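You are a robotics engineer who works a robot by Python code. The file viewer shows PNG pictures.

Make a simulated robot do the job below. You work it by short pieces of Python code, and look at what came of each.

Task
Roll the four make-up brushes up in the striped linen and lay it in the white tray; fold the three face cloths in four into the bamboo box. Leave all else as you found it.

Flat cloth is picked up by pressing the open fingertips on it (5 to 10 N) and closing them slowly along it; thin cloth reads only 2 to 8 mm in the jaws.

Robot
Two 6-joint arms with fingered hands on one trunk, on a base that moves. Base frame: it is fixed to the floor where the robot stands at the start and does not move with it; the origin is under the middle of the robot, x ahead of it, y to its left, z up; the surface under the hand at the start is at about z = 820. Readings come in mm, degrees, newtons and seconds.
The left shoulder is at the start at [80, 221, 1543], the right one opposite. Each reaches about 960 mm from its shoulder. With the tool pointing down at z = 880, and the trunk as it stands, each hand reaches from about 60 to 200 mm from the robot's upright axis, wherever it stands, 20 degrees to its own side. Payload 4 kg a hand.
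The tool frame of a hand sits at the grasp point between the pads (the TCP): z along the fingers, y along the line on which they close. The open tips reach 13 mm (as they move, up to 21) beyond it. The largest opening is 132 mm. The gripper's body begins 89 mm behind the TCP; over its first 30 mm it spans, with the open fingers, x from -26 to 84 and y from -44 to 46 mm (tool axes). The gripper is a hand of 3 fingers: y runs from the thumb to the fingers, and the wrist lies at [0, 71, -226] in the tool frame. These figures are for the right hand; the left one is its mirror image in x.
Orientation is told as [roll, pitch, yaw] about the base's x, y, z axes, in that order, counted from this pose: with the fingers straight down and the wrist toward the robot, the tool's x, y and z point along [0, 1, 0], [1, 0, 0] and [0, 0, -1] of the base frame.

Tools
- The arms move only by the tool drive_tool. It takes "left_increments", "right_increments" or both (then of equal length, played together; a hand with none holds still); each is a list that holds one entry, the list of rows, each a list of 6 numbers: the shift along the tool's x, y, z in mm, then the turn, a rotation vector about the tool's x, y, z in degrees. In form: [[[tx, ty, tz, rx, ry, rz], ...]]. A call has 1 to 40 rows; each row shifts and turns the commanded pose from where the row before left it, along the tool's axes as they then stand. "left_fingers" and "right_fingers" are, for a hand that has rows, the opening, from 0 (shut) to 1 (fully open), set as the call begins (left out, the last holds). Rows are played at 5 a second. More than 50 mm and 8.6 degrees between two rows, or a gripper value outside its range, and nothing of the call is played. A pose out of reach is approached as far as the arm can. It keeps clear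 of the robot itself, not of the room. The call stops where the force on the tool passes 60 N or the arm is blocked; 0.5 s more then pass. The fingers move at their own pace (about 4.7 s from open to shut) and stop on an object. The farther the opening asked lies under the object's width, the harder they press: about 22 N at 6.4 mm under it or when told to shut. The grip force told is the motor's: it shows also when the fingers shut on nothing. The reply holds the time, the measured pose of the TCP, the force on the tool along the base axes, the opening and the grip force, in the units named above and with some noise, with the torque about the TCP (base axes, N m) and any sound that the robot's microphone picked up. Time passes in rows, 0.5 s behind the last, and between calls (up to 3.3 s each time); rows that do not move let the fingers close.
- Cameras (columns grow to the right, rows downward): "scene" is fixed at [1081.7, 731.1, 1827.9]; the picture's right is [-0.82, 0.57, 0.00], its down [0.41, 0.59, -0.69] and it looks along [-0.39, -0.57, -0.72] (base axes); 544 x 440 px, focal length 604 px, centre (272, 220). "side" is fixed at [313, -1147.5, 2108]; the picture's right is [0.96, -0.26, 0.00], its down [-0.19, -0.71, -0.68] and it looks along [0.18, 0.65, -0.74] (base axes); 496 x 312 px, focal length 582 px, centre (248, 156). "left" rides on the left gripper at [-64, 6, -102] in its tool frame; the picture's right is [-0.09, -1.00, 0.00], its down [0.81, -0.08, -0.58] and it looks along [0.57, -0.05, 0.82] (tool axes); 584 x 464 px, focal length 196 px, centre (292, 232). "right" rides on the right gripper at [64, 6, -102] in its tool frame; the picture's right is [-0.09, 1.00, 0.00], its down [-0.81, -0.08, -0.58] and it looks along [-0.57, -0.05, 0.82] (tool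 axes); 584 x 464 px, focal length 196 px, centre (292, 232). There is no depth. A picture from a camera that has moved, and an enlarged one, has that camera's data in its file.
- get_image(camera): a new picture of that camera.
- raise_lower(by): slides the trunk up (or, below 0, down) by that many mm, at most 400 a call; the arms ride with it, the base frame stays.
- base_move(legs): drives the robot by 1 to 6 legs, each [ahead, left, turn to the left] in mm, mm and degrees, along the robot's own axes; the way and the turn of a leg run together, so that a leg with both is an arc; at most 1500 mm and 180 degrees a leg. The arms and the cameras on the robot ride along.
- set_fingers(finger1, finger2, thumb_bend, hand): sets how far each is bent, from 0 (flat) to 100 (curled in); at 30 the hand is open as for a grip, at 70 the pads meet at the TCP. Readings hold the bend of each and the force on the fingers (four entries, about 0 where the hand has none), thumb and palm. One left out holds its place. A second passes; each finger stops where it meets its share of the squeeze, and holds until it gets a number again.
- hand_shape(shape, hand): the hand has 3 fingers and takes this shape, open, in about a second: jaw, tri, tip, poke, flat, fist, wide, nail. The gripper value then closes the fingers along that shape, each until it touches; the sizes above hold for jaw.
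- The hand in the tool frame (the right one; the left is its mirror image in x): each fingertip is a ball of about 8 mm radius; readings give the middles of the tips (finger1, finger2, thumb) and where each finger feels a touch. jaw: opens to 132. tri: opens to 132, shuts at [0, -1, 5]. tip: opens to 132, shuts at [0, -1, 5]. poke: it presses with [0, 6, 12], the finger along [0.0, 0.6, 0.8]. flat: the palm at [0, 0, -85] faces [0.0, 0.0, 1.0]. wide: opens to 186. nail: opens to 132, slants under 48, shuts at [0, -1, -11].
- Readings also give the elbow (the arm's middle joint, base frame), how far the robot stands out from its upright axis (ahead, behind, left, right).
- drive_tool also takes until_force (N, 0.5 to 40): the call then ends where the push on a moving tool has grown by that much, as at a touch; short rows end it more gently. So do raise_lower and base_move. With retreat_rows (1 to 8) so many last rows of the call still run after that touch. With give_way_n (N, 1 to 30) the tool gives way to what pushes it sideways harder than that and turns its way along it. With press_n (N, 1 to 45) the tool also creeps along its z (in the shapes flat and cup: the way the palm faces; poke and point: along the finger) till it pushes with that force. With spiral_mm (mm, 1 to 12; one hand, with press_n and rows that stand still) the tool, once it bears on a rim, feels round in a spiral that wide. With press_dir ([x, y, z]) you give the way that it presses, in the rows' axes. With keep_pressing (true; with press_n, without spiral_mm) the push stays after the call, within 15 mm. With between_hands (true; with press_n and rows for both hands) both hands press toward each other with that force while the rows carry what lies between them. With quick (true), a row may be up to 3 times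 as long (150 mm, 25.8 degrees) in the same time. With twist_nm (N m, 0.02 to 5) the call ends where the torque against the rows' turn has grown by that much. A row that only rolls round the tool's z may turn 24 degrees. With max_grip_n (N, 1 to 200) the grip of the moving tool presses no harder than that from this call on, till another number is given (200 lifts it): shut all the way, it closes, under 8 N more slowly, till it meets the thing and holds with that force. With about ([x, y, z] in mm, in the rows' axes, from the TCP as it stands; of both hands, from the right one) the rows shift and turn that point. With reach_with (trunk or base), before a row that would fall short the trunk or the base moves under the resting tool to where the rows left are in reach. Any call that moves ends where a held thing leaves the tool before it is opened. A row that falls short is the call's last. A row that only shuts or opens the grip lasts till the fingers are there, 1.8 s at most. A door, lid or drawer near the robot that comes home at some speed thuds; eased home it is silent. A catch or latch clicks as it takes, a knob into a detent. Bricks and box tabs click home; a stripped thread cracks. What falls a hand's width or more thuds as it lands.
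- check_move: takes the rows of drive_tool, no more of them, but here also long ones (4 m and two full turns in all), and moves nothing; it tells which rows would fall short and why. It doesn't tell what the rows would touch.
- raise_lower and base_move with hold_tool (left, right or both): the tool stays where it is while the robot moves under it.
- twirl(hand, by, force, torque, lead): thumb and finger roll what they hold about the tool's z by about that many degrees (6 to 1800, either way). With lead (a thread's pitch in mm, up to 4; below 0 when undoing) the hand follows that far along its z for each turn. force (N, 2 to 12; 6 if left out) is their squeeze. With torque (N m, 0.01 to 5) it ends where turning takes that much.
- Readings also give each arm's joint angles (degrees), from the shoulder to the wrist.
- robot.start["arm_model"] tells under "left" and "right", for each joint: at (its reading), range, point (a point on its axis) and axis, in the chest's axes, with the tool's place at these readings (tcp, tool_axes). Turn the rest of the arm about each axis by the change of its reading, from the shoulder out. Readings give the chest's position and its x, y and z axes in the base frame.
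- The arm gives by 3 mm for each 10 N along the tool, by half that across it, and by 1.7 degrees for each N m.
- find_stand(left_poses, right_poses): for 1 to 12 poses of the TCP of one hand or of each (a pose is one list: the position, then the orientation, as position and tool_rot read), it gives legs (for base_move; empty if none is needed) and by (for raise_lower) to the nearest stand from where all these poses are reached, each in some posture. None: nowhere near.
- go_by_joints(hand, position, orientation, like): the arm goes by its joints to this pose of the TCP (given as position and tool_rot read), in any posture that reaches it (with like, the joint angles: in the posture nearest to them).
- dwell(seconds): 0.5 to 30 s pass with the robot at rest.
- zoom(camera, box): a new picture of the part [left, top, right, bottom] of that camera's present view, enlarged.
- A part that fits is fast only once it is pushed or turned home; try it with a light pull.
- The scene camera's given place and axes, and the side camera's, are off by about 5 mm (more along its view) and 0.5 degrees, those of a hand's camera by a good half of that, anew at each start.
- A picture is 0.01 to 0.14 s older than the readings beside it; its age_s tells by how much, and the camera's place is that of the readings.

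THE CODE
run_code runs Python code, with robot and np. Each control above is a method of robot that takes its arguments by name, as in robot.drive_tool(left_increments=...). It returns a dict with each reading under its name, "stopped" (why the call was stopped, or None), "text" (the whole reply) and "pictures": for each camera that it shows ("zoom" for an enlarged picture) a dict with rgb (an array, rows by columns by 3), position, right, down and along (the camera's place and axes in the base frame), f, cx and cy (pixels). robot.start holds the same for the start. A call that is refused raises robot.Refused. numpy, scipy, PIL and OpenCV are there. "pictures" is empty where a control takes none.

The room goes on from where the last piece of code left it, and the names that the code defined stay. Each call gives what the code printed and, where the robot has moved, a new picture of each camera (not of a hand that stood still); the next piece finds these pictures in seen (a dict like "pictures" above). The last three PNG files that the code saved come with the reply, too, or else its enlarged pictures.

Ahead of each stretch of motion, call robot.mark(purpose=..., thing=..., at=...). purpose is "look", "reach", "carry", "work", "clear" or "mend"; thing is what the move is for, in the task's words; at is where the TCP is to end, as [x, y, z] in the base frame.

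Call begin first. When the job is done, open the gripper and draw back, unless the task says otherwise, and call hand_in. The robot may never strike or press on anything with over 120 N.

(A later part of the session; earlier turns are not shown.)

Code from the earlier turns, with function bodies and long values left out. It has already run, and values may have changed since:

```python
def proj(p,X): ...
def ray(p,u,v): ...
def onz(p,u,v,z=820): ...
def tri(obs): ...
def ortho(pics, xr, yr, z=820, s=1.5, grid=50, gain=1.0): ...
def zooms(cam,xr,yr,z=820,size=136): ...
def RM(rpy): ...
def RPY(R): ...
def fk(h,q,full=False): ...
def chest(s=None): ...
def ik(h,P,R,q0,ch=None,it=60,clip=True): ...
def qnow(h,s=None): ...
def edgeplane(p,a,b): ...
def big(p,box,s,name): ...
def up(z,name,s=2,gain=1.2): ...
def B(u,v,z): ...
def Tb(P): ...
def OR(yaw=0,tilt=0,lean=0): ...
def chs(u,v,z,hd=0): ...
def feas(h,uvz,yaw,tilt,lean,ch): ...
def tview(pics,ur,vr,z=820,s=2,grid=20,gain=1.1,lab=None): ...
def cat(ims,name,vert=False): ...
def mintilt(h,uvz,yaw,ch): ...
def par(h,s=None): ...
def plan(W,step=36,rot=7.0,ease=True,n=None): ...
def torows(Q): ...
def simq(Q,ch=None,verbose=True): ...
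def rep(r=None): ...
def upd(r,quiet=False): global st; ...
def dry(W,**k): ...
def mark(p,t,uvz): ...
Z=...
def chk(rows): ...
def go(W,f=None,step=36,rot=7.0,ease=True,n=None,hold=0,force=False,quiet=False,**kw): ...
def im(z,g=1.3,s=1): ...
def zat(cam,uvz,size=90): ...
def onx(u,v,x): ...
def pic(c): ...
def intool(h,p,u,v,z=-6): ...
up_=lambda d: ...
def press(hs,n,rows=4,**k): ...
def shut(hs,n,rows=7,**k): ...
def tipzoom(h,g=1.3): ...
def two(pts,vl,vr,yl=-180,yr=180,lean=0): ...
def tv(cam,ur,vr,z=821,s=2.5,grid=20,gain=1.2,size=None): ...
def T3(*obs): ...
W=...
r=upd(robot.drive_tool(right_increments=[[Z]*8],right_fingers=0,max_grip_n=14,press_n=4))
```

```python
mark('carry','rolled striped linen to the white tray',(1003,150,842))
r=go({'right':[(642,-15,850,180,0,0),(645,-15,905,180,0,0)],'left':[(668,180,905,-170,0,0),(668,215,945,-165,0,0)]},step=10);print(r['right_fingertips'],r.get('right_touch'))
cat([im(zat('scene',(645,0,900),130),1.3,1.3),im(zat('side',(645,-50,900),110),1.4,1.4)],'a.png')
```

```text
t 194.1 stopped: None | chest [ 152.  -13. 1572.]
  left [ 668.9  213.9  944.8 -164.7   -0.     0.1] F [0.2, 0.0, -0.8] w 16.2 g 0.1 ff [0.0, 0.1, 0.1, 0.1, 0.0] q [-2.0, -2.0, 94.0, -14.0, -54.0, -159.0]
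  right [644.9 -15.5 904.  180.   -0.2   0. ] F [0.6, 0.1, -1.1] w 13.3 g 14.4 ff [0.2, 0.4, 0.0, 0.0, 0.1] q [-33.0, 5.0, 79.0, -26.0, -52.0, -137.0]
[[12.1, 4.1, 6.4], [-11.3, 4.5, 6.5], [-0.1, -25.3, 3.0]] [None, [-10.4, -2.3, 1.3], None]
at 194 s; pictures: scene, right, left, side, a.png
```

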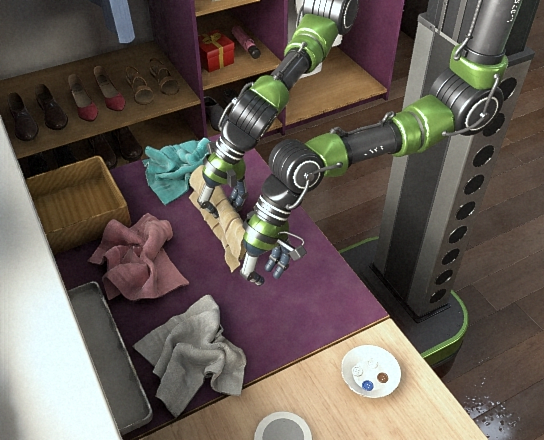

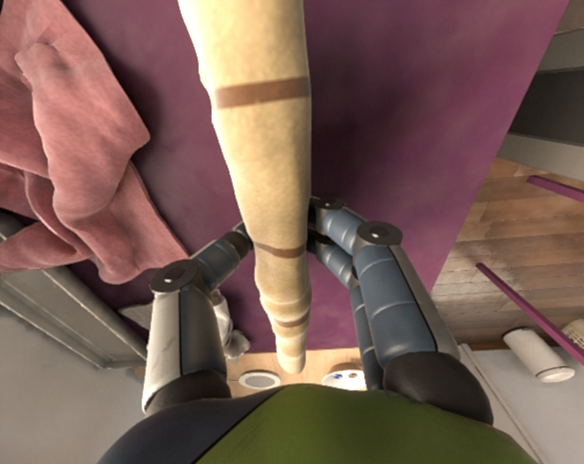

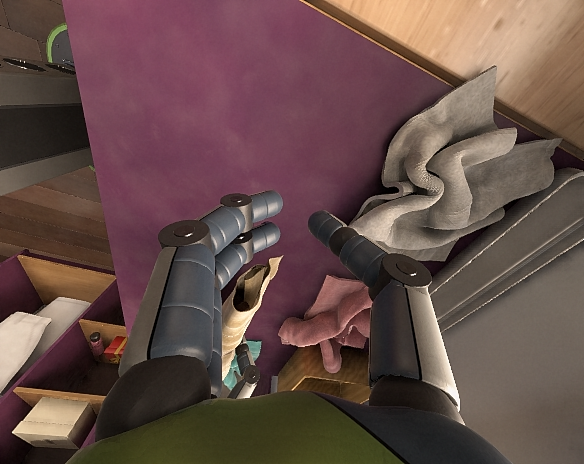

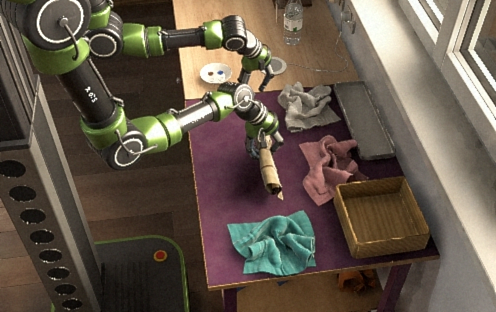

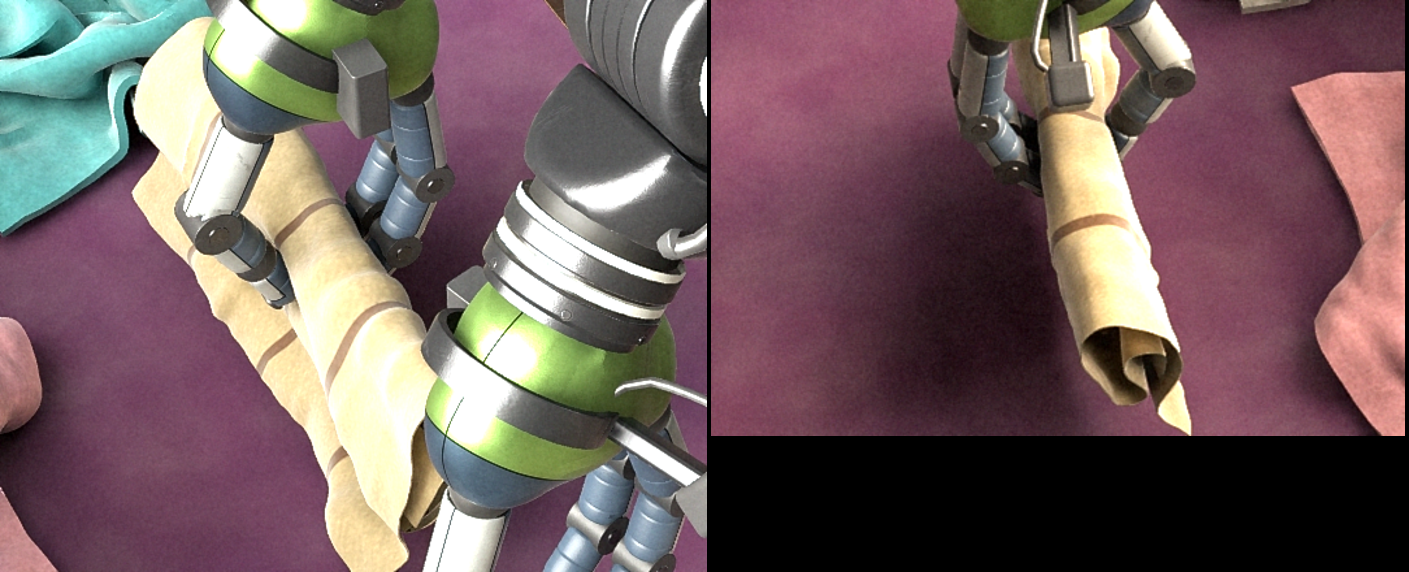

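```python
cat([im(robot.zoom(camera='left',box=[195,235,305,345])['pictures']['zoom'],2.2,1.2),im(zat('side',(650,-125,895),50),2.2,1.4)],'a.png')
cat([tv('scene',(900,1080),(-60,350),z=840,s=2,gain=2),tv('side',(900,1080),(-60,350),z=840,s=2,gain=1.5)],'b.png',vert=True)
for bu,bv in [(175,200),(185,220)]:
  for zt in [1400,1350,1300]:
    print(bu,bv,zt,[(lambda f:(f[0],f[1].round(0).tolist()))(feas('right',p,180,t,0,chs(bu,bv,zt))) for p,t in [((1004,155,842),12),((680,200,960),0)]])
```

```text
175 200 1400 [(np.False_, [-16.0, 53.0, 18.0, -21.0, -22.0, -151.0]), (np.True_, [-32.0, 10.0, 111.0, -20.0, -86.0, -153.0])]
175 200 1350 [(np.False_, [-16.0, 62.0, 6.0, -35.0, -21.0, -137.0]), (np.True_, [-32.0, 14.0, 115.0, -20.0, -94.0, -156.0])]
175 200 1300 [(np.True_, [-16.0, 51.0, 37.0, -20.0, -39.0, -155.0]), (np.True_, [-32.0, 19.0, 118.0, -20.0, -101.0, -159.0])]
185 220 1400 [(np.False_, [-14.0, 51.0, 21.0, -22.0, -23.0, -151.0]), (np.True_, [-30.0, 8.0, 114.0, -19.0, -87.0, -155.0])]
185 220 1350 [(np.True_, [-14.0, 49.0, 32.0, -21.0, -32.0, -153.0]), (np.True_, [-30.0, 12.0, 119.0, -19.0, -95.0, -157.0])]
185 220 1300 [(np.True_, [-14.0, 47.0, 46.0, -16.0, -42.0, -159.0]), (np.True_, [-30.0, 17.0, 122.0, -19.0, -102.0, -160.0])]
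at 194 s; pictures: a.png, b.png
```

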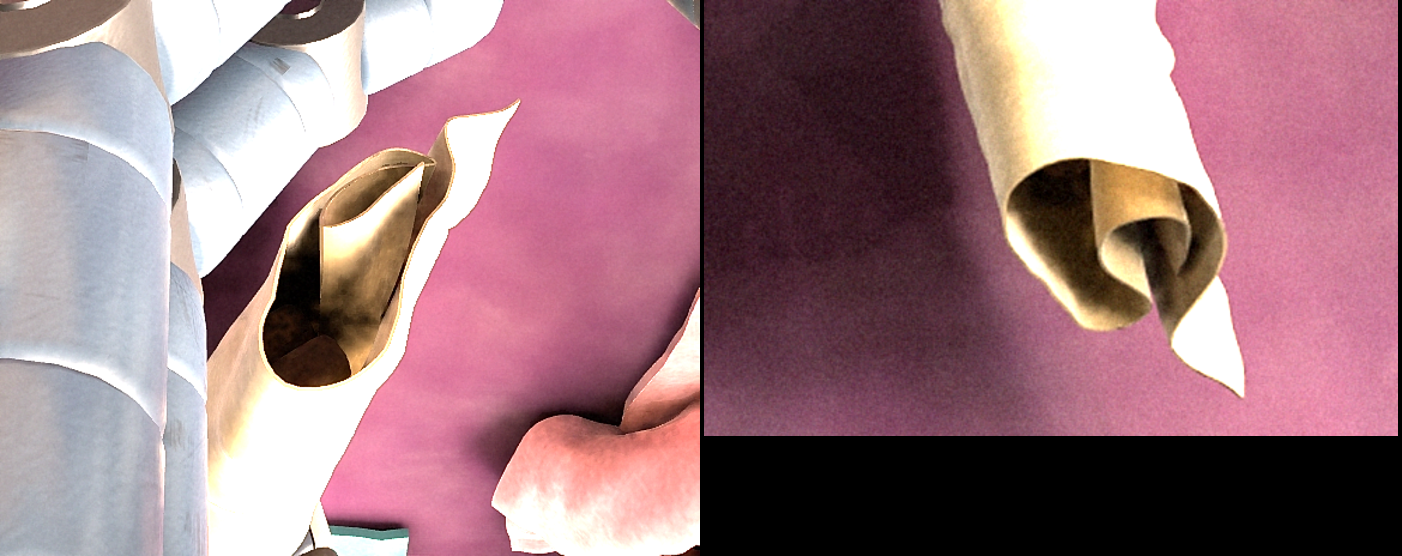

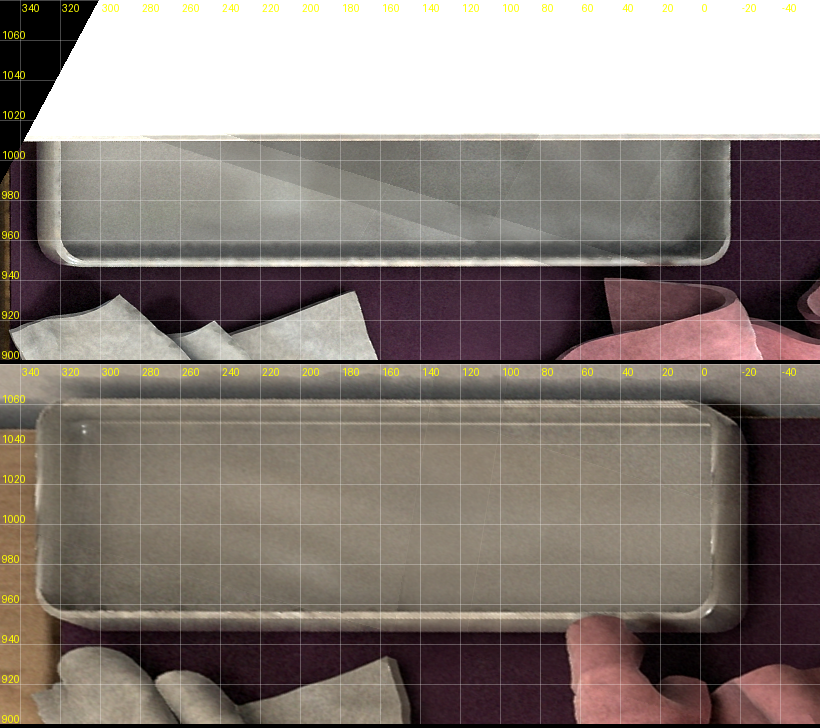

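```python
r=upd(robot.base_move(legs=[[28,226,0]]));print(r['robot x, y, heading'],Tb([*r['robot x, y, heading'][:2],0]))
r=upd(robot.raise_lower(by=-245,hold_tool='both'))
W={'right':[(760,195,940,180,6,0),(890,163,945,180,16,0),(935,159,917,180,19,0)]}
Q,rows=plan(W,step=25);simq(Q);print(chk(rows))
```

```text
t 196.5 stopped: None | chest [ 182.  216. 1572.]
  left [ 698.4  441.9  944.1 -164.8   -0.1   -0. ] F [-0.8, 0.3, -0.5] w 16.2 g 0.0 ff [0.1, 0.1, 0.0, 0.1, 0.0] q [-2.0, -2.0, 94.0, -14.0, -54.0, -159.0]
  right [674.6 212.4 903.9 179.9  -0.2  -0.1] F [0.3, 0.2, -0.6] w 13.3 g 13.7 ff [0.2, 0.5, 0.1, 0.0, 0.0] q [-33.0, 5.0, 79.0, -26.0, -52.0, -137.0]
[200.5, 195.8, -6.3] [177.80319346 216.61928445   0.        ]
t 200.7 stopped: None | chest [ 181.  213. 1329.]
  left [ 698.4  440.   945.6 -164.8   -0.     0.1] F [-0.8, 0.1, -0.1] w 16.2 g 0.0 ff [0.0, 0.0, 0.0, 0.1, 0.1] q [-2.0, 9.0, 125.0, -11.0, -95.0, -168.0]
  right [674.9 210.9 904.9 179.9  -0.2   0. ] F [0.3, -0.1, -0.8] w 13.3 g 14.3 ff [0.2, 0.4, 0.1, 0.0, 0.0] q [-33.0, 11.0, 114.0, -20.0, -90.0, -154.0]
right 13 rows; margins [ 75.  78.  34. 144.  26.  10.] err 0.0 end [ -17.   32.   77.  -19.  -53. -159.] maxstep 5.0
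every row is in reach
right fingertips at the last pose, as now bent (base frame): [[943.0, 44.0, 910.0], [946.0, 68.0, 910.0], [972.0, 53.0, 922.0]]
at 201 s; pictures: scene, right, left, side
```

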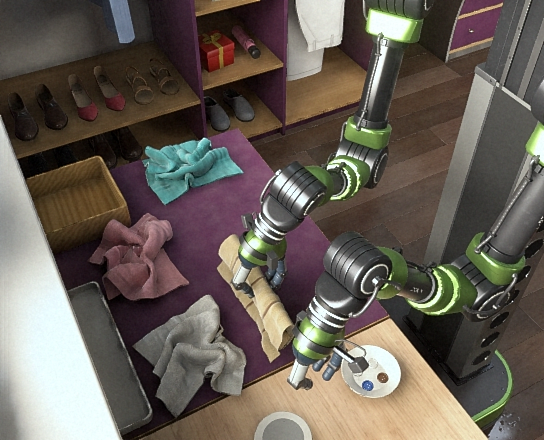

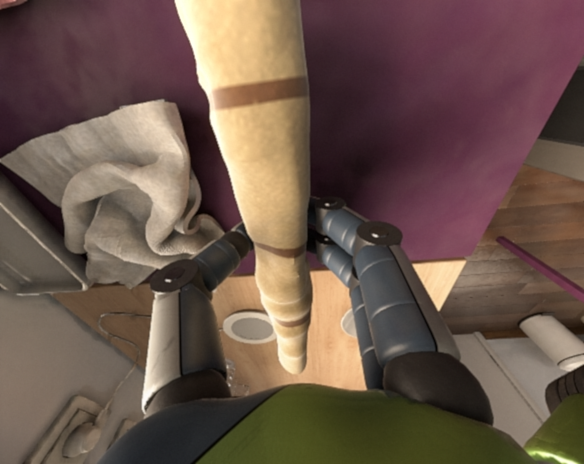

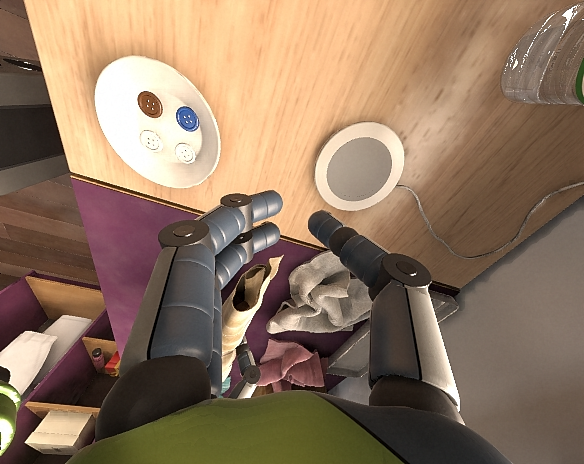

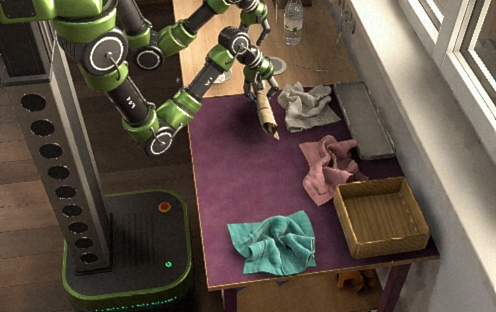

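```python
W={'right':[(720,203,935,180,4,0),(800,180,948,180,10,0),(890,163,943,180,16,0),(938,159,915,180,19,0)]}
r=go(W,step=25)
cat([tv('right',(880,1090),(-60,350),z=840,s=2,gain=1.6),tv('left',(880,1090),(-60,350),z=840,s=2,gain=1.6)],'b.png',vert=True)
im(zat('side',(960,150,920),130),1.5,2).save('a.png')
```

```text
t 204.4 stopped: None | chest [ 182.  213. 1330.]
  left [ 698.2  439.9  944.8 -164.8   -0.     0.1] F [-0.8, 0.0, -0.3] w 16.2 g 0.1 ff [0.1, 0.0, 0.1, 0.0, 0.0] q [-2.0, 9.0, 125.0, -11.0, -94.0, -168.0]
  right [937.1 159.  914.  179.9  18.8  -0. ] F [0.2, -1.7, -0.9] w 13.3 g 14.4 ff [0.3, 0.5, 0.0, 0.0, 0.0] q [-18.0, 31.0, 78.0, -19.0, -53.0, -159.0]
at 205 s; pictures: scene, right, side, b.png, a.png
```

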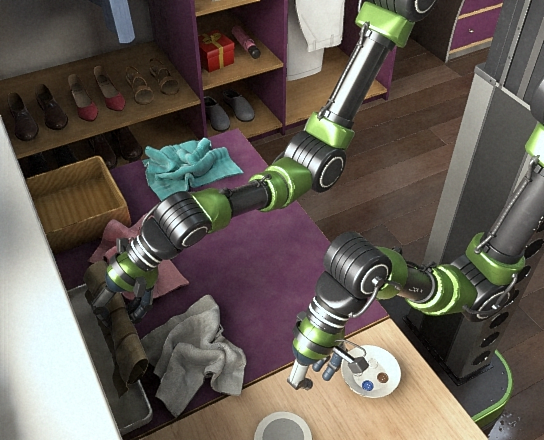

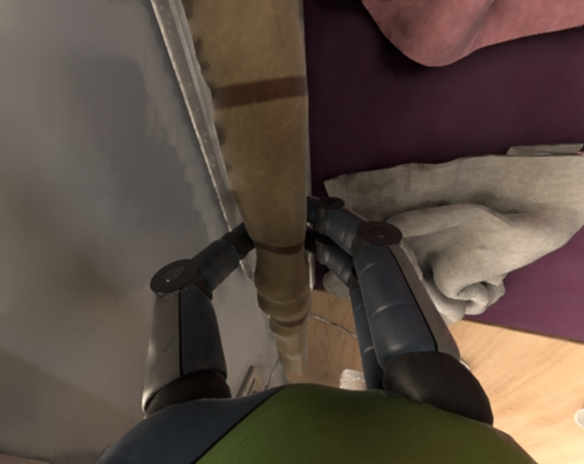

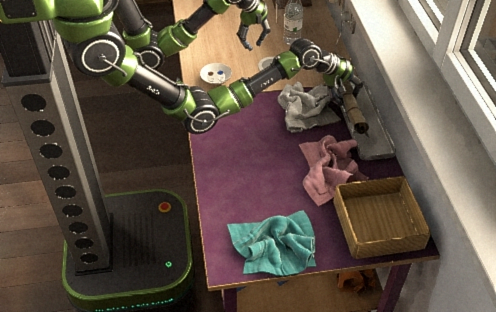

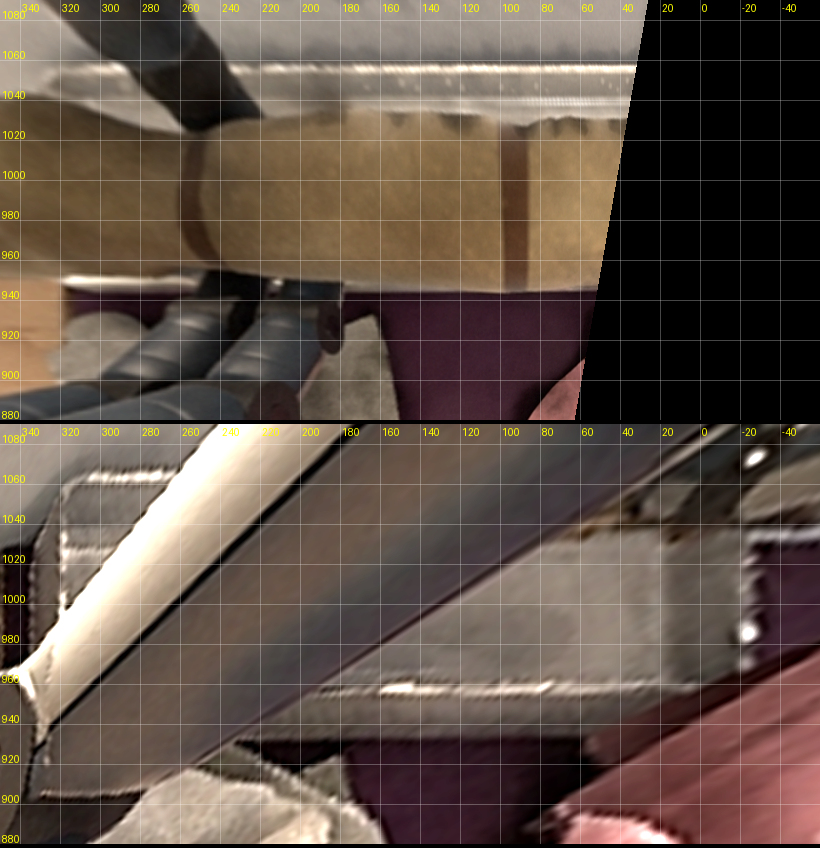

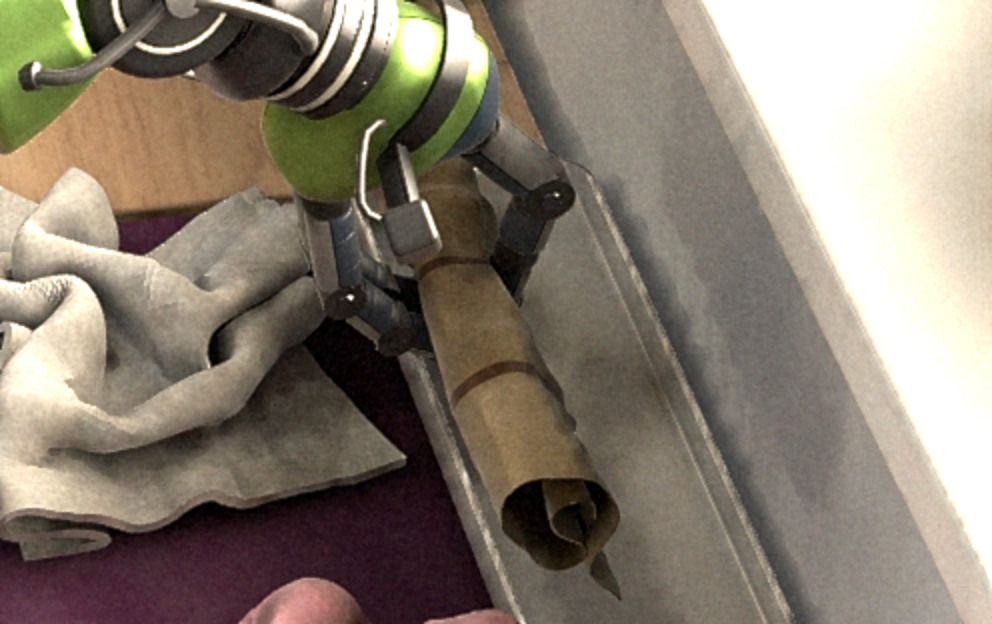

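```python
W={'right':[(938,159,890,180,17,0),(945,159,870,180,16,0),(975,159,864,180,18,0),(998,159,852,180,20,0),(1006,159,843,180,20,0)]}
r=go(W,step=8,until_force=8)
cat([im(zat('side',(1000,60,840),80),1.8,1.4),im(zat('scene',(990,260,840),90),2.2,1.2)],'a.png')
```

```text
t 209.7 stopped: None | chest [ 183.  213. 1330.]
  left [ 698.3  440.   944.8 -164.8   -0.     0.1] F [-1.0, 0.4, -0.4] w 16.2 g 0.0 ff [0.1, 0.0, 0.0, 0.0, 0.0] q [-2.0, 8.0, 125.0, -11.0, -94.0, -168.0]
  right [1006.5  159.6  843.5  180.1   20.1   -0.1] F [0.7, -2.3, 0.2] w 13.3 g 13.7 ff [0.3, 0.4, 0.0, 0.0, 0.1] q [-16.0, 43.0, 45.0, -26.0, -32.0, -149.0]
at 210 s; pictures: scene, right, side, a.png
```

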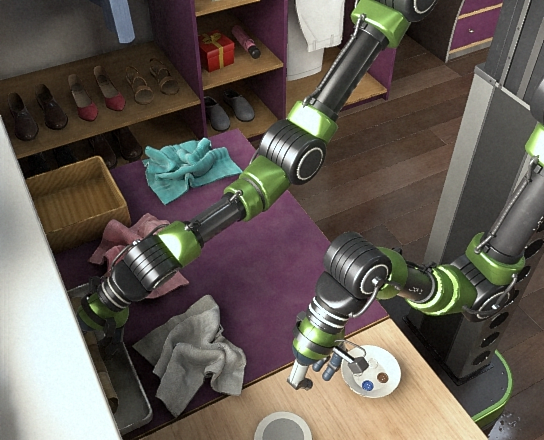

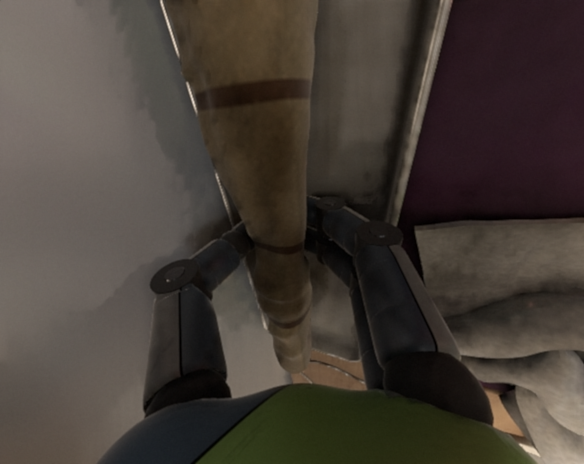

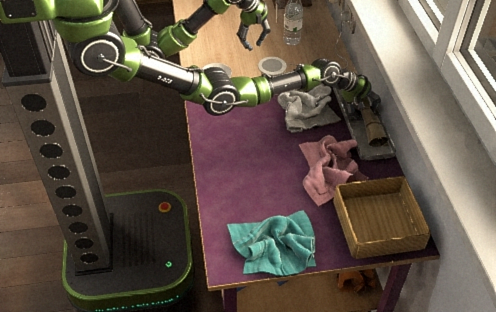

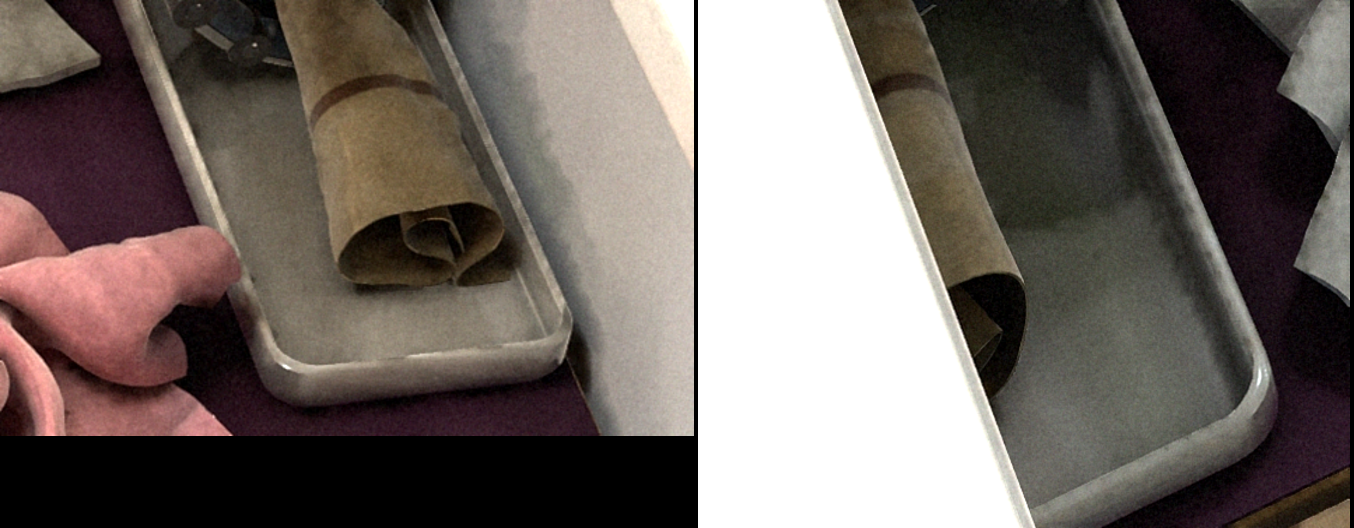

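```python
mark('mend','outer end of the striped linen under the roll',(980,159,839))
W={'right':[(998,159,872,180,15,0),(960,159,892,180,6,0),(925,159,886,180,0,0),(920,159,862,180,0,0)]}
r=go(W,step=14,rot=4)
cat([im(zat('side',(940,50,850),70),1.8,1.4),im(zat('scene',(940,260,850),80),2.2,1.2)],'a.png')
```

```text
t 212.5 stopped: None | chest [ 182.  213. 1330.]
  left [ 698.2  439.9  944.9 -164.8   -0.     0.1] F [-0.8, 0.1, -0.1] w 16.2 g 0.2 ff [0.0, 0.0, 0.1, 0.0, 0.0] q [-2.0, 8.0, 125.0, -11.0, -94.0, -168.0]
  right [920.1 158.9 861.8 179.9   0.1  -0. ] F [0.8, 0.2, 0.0] w 13.3 g 14.1 ff [0.2, 0.4, 0.0, 0.0, 0.0] q [-16.0, 40.0, 61.0, -12.0, -62.0, -162.0]
at 212 s; pictures: scene, right, side, a.png
```

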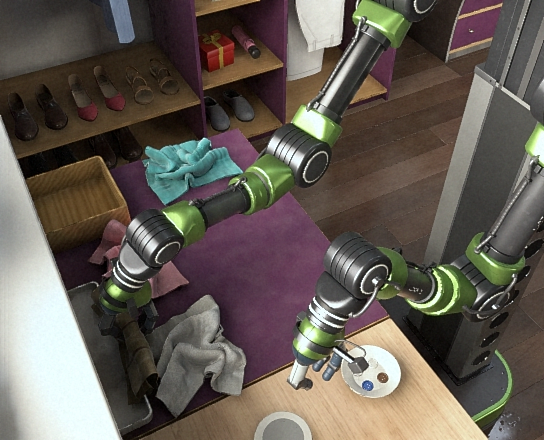

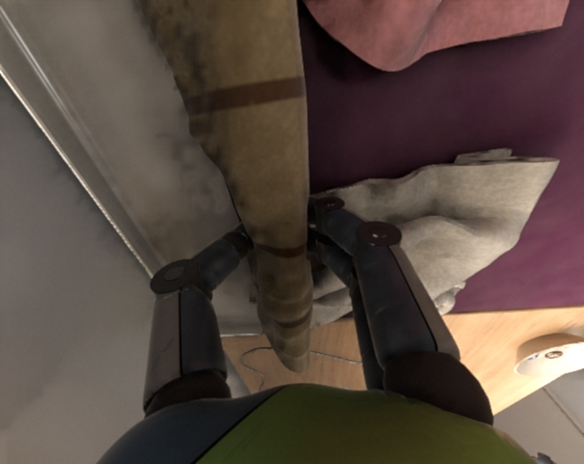

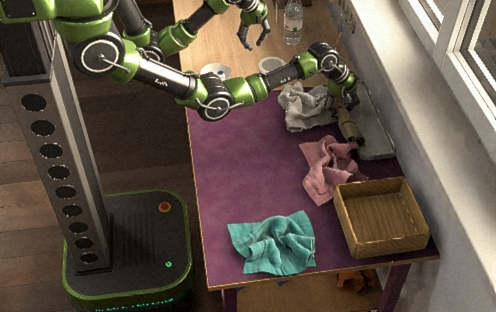

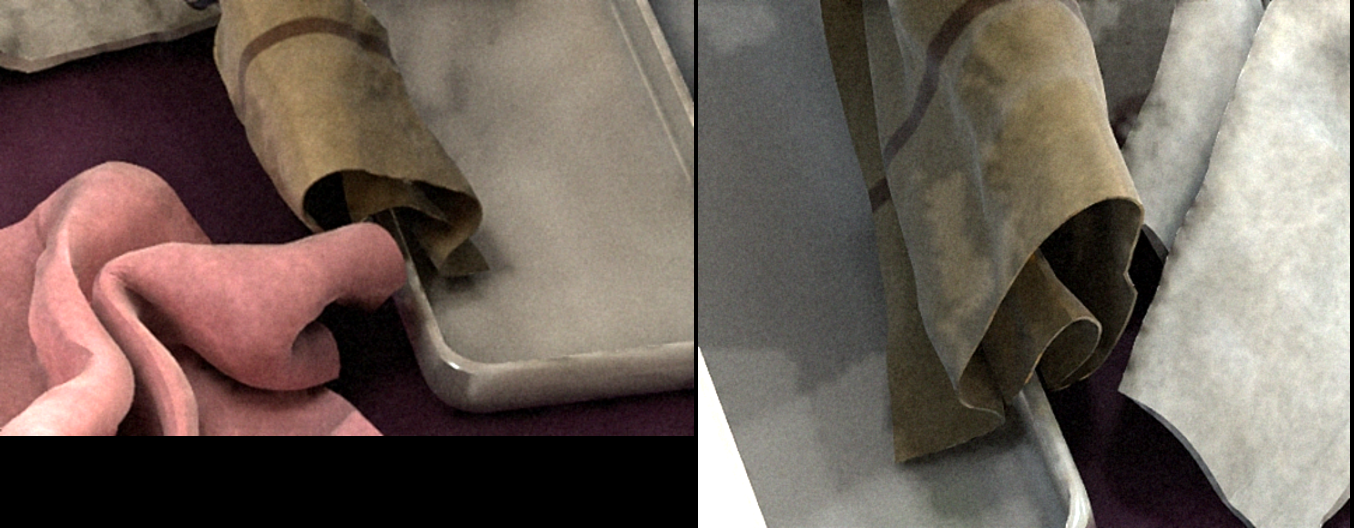

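```python
r=go({'right':[(917,159,890,180,-3,0),(908,159,908,180,-8,0)]},step=12,rot=4)
zs=zat('scene',(925,270,880),80);zd=zat('side',(925,40,880),70)
cat([im(zd,1.8,1.4),im(zs,2.2,1.2)],'a.png')
im(robot.zoom(camera='left',box=[230,270,430,430])['pictures']['zoom'],1.8,1.5).save('b.png')
```

```text
t 214.1 stopped: None | chest [ 183.  213. 1330.]
  left [ 698.2  439.9  944.8 -164.8   -0.     0.1] F [-0.9, 0.0, -0.2] w 16.2 g 0.1 ff [0.1, 0.0, 0.1, 0.1, 0.0] q [-2.0, 8.0, 125.0, -11.0, -94.0, -168.0]
  right [908.3 159.1 908.6 180.   -8.    0.3] F [0.4, 0.9, -1.6] w 13.3 g 14.4 ff [0.2, 0.3, 0.1, 0.0, 0.0] q [-16.0, 45.0, 60.0, -8.0, -74.0, -165.0]
at 214 s; pictures: scene, right, side, a.png, b.png
```

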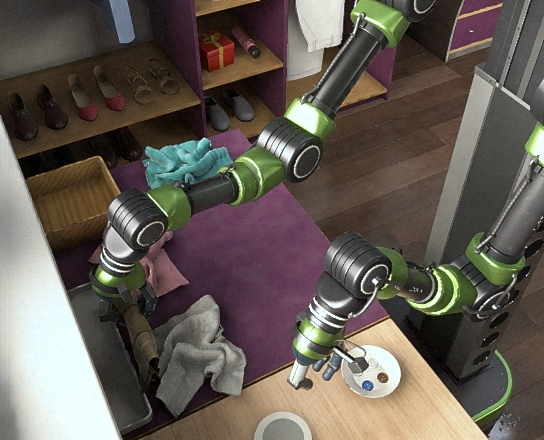

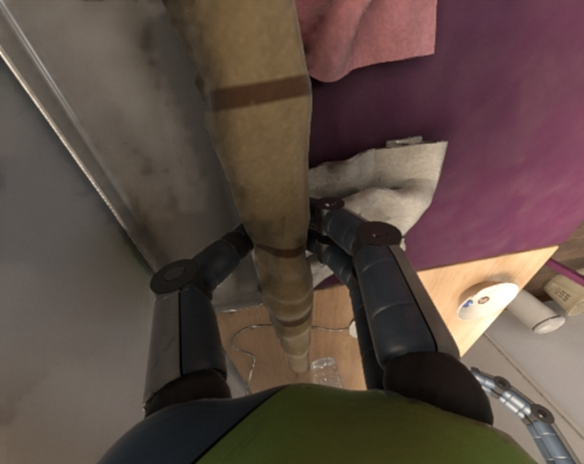

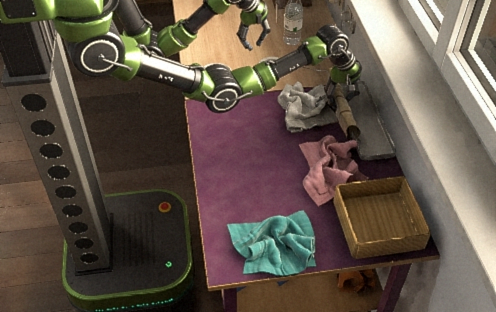

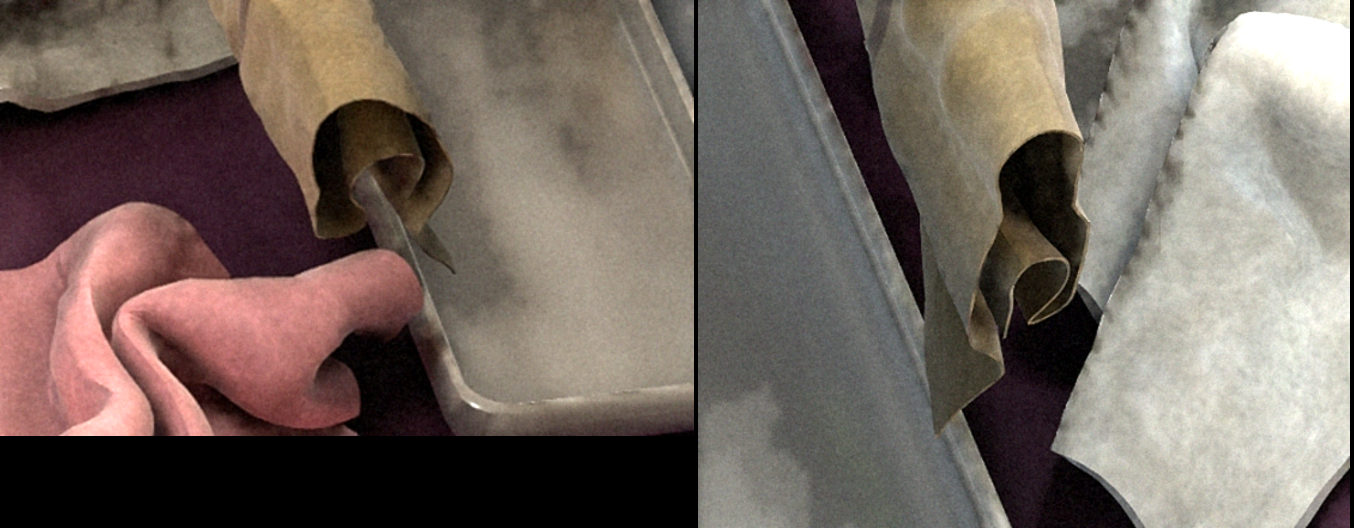

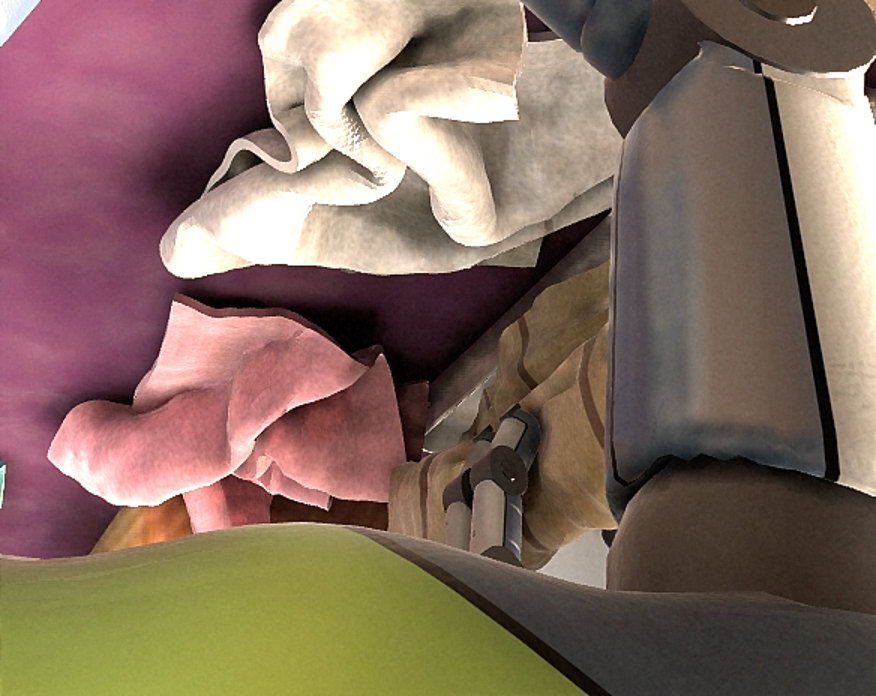

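```python
def onv(p,u,v,vv):
    d=Tb(ray(p,u,v));o=Tb(p['position']);return (o+d*(vv-o[1])/d[1]).round(1)
for n,(a,b) in {'tip':(935,432),'kink':(1003,372),'top':(1060,132),'near':(1090,222),'bottom':(1030,323)}.items(): print('L',n,onv(zs,(a-698)/1.2,b/1.2,282))
for n,(a,b) in {'tip':(454,273),'kink':(416,237),'top':(372,100),'near':(314,170),'far':(453,170)}.items(): print('R',n,onv(zd,a/1.4,b/1.4,36))
```

```text
L tip [954.1 282.  853.1]
L kink [936.9 282.  864.3]
L top [912.5 282.  942.6]
L near [911.1 282.  905.8]
L bottom [928.6 282.  878.3]
R tip [959.4  36.  855.6]
R kink [945.   36.  873.4]
R top [923.2  36.  933.9]
R near [909.2  36.  907.3]
R far [952.4  36.  900.5]
at 214 s; pictures: none, as the robot has not moved
```

```python
W={'right':[(888,159,902,180,-7,0),(887,159,882,180,-6,0),(915,159,872,180,-4,0),(950,159,861,180,-1,0),(968,159,856,180,1,0)]}
r=go(W,step=9,rot=4)
cat([im(zat('side',(975,50,850),70),1.8,1.4),im(zat('scene',(970,260,850),80),2.2,1.2)],'a.png')
```

```text
t 218.0 stopped: None | chest [ 183.  213. 1330.]
  left [ 698.3  439.9  944.8 -164.8   -0.     0.1] F [-0.5, -0.1, -0.1] w 16.2 g 0.0 ff [0.1, 0.1, 0.0, 0.0, 0.0] q [-2.0, 8.0, 125.0, -11.0, -94.0, -168.0]
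  right [967.7 158.6 855.2 180.2   0.9  -0.5] F [0.6, 0.3, -0.9] w 13.7 g 14.1 ff [0.2, 0.2, 0.0, 0.0, 0.0] q [-15.0, 50.0, 40.0, -13.0, -51.0, -161.0]
at 218 s; pictures: scene, right, side, a.png
```

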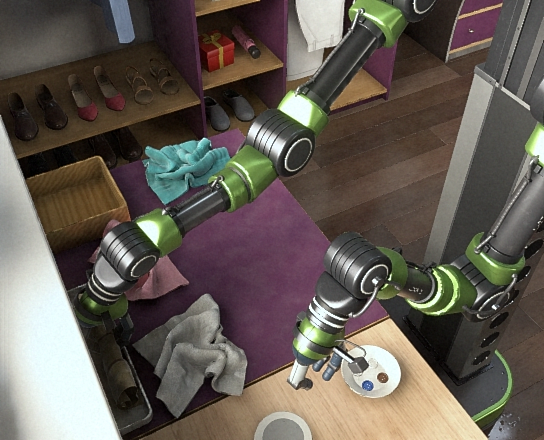

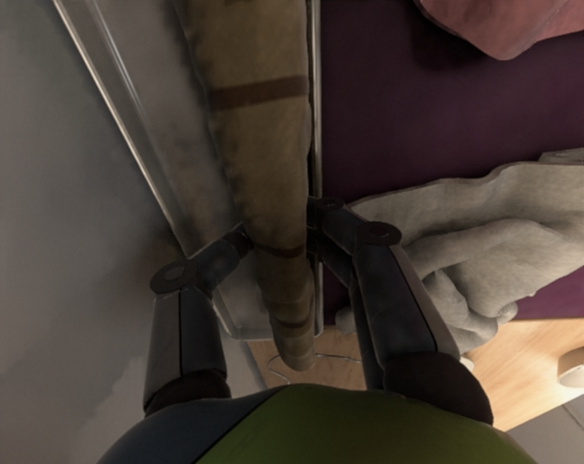

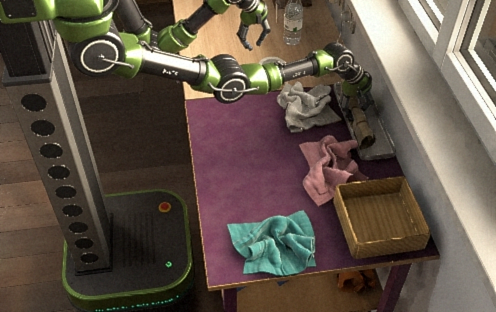

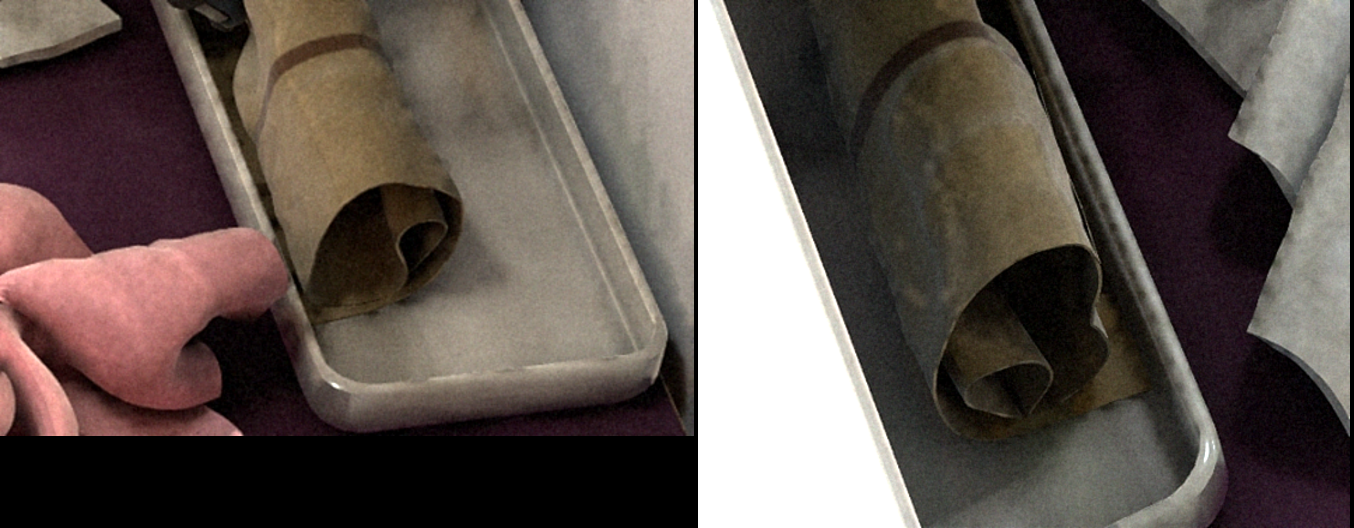

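```python
mark('carry','rolled striped linen into the white tray',(1005,159,842))
W={'right':[(977,159,847,180,3,0),(988,159,842,180,8,0),(1005,159,842,180,20,0)]}
r=go(W,step=7,rot=3,until_force=8)
cat([im(zat('side',(1000,50,840),70),1.8,1.4),im(zat('scene',(990,260,840),80),2.2,1.2)],'a.png')
```

```text
t 220.5 stopped: None | chest [ 182.  213. 1330.]
  left [ 698.2  439.9  944.9 -164.8   -0.     0.1] F [-0.9, 0.2, -0.5] w 16.2 g 0.0 ff [0.0, 0.1, 0.1, 0.0, 0.0] q [-2.0, 8.0, 125.0, -11.0, -94.0, -168.0]
  right [1005.2  159.   842.3  179.8   20.     0.1] F [0.1, -2.2, 0.2] w 13.7 g 14.2 ff [0.4, 0.3, 0.1, 0.1, 0.0] q [-16.0, 43.0, 45.0, -26.0, -32.0, -149.0]
at 220 s; pictures: scene, right, side, a.png
```

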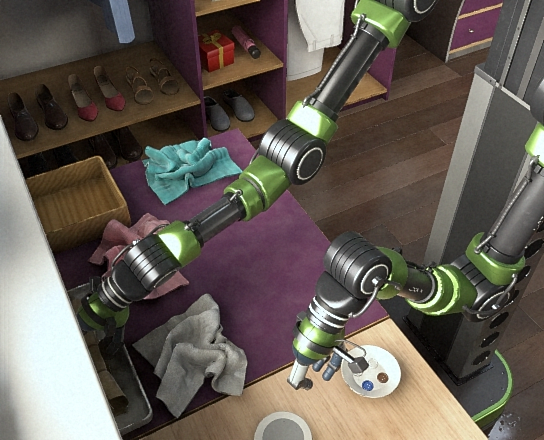

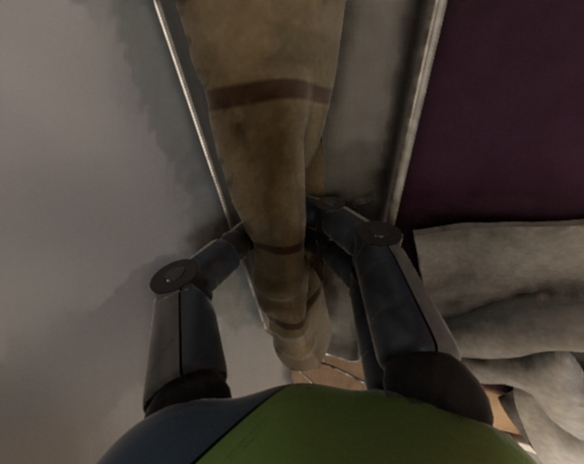

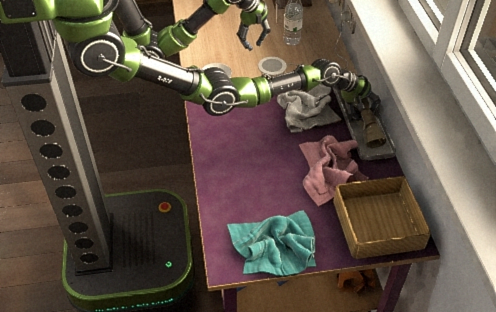

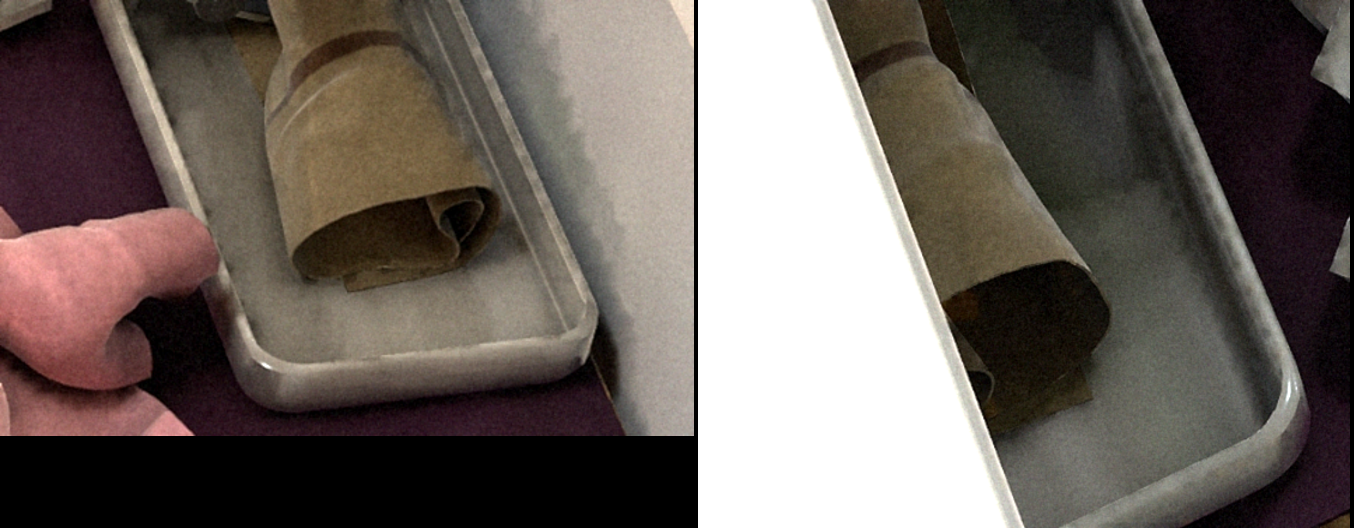

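```python
rep()
```

```text
t 220.5 stopped: None | chest [ 182.  213. 1330.]
  left [ 698.2  439.9  944.9 -164.8   -0.     0.1] F [-0.9, 0.2, -0.5] w 16.2 g 0.0 ff [0.0, 0.1, 0.1, 0.0, 0.0] q [-2.0, 8.0, 125.0, -11.0, -94.0, -168.0]
  right [1005.2  159.   842.3  179.8   20.     0.1] F [0.1, -2.2, 0.2] w 13.7 g 14.2 ff [0.4, 0.3, 0.1, 0.1, 0.0] q [-16.0, 43.0, 45.0, -26.0, -32.0, -149.0]
at 220 s; pictures: none, as the robot has not moved
```

```python
a=im(pic('scene'),1.2,1.5);b=im(pic('side'),1.2,1.5);cat([a,b],'a.png')
cat([im(pic('right'),1.3,1.2),im(zat('side',(1005,159,835),90),1.3,1.2)],'b.png')
```

```text
at 220 s; pictures: a.png, b.png
```

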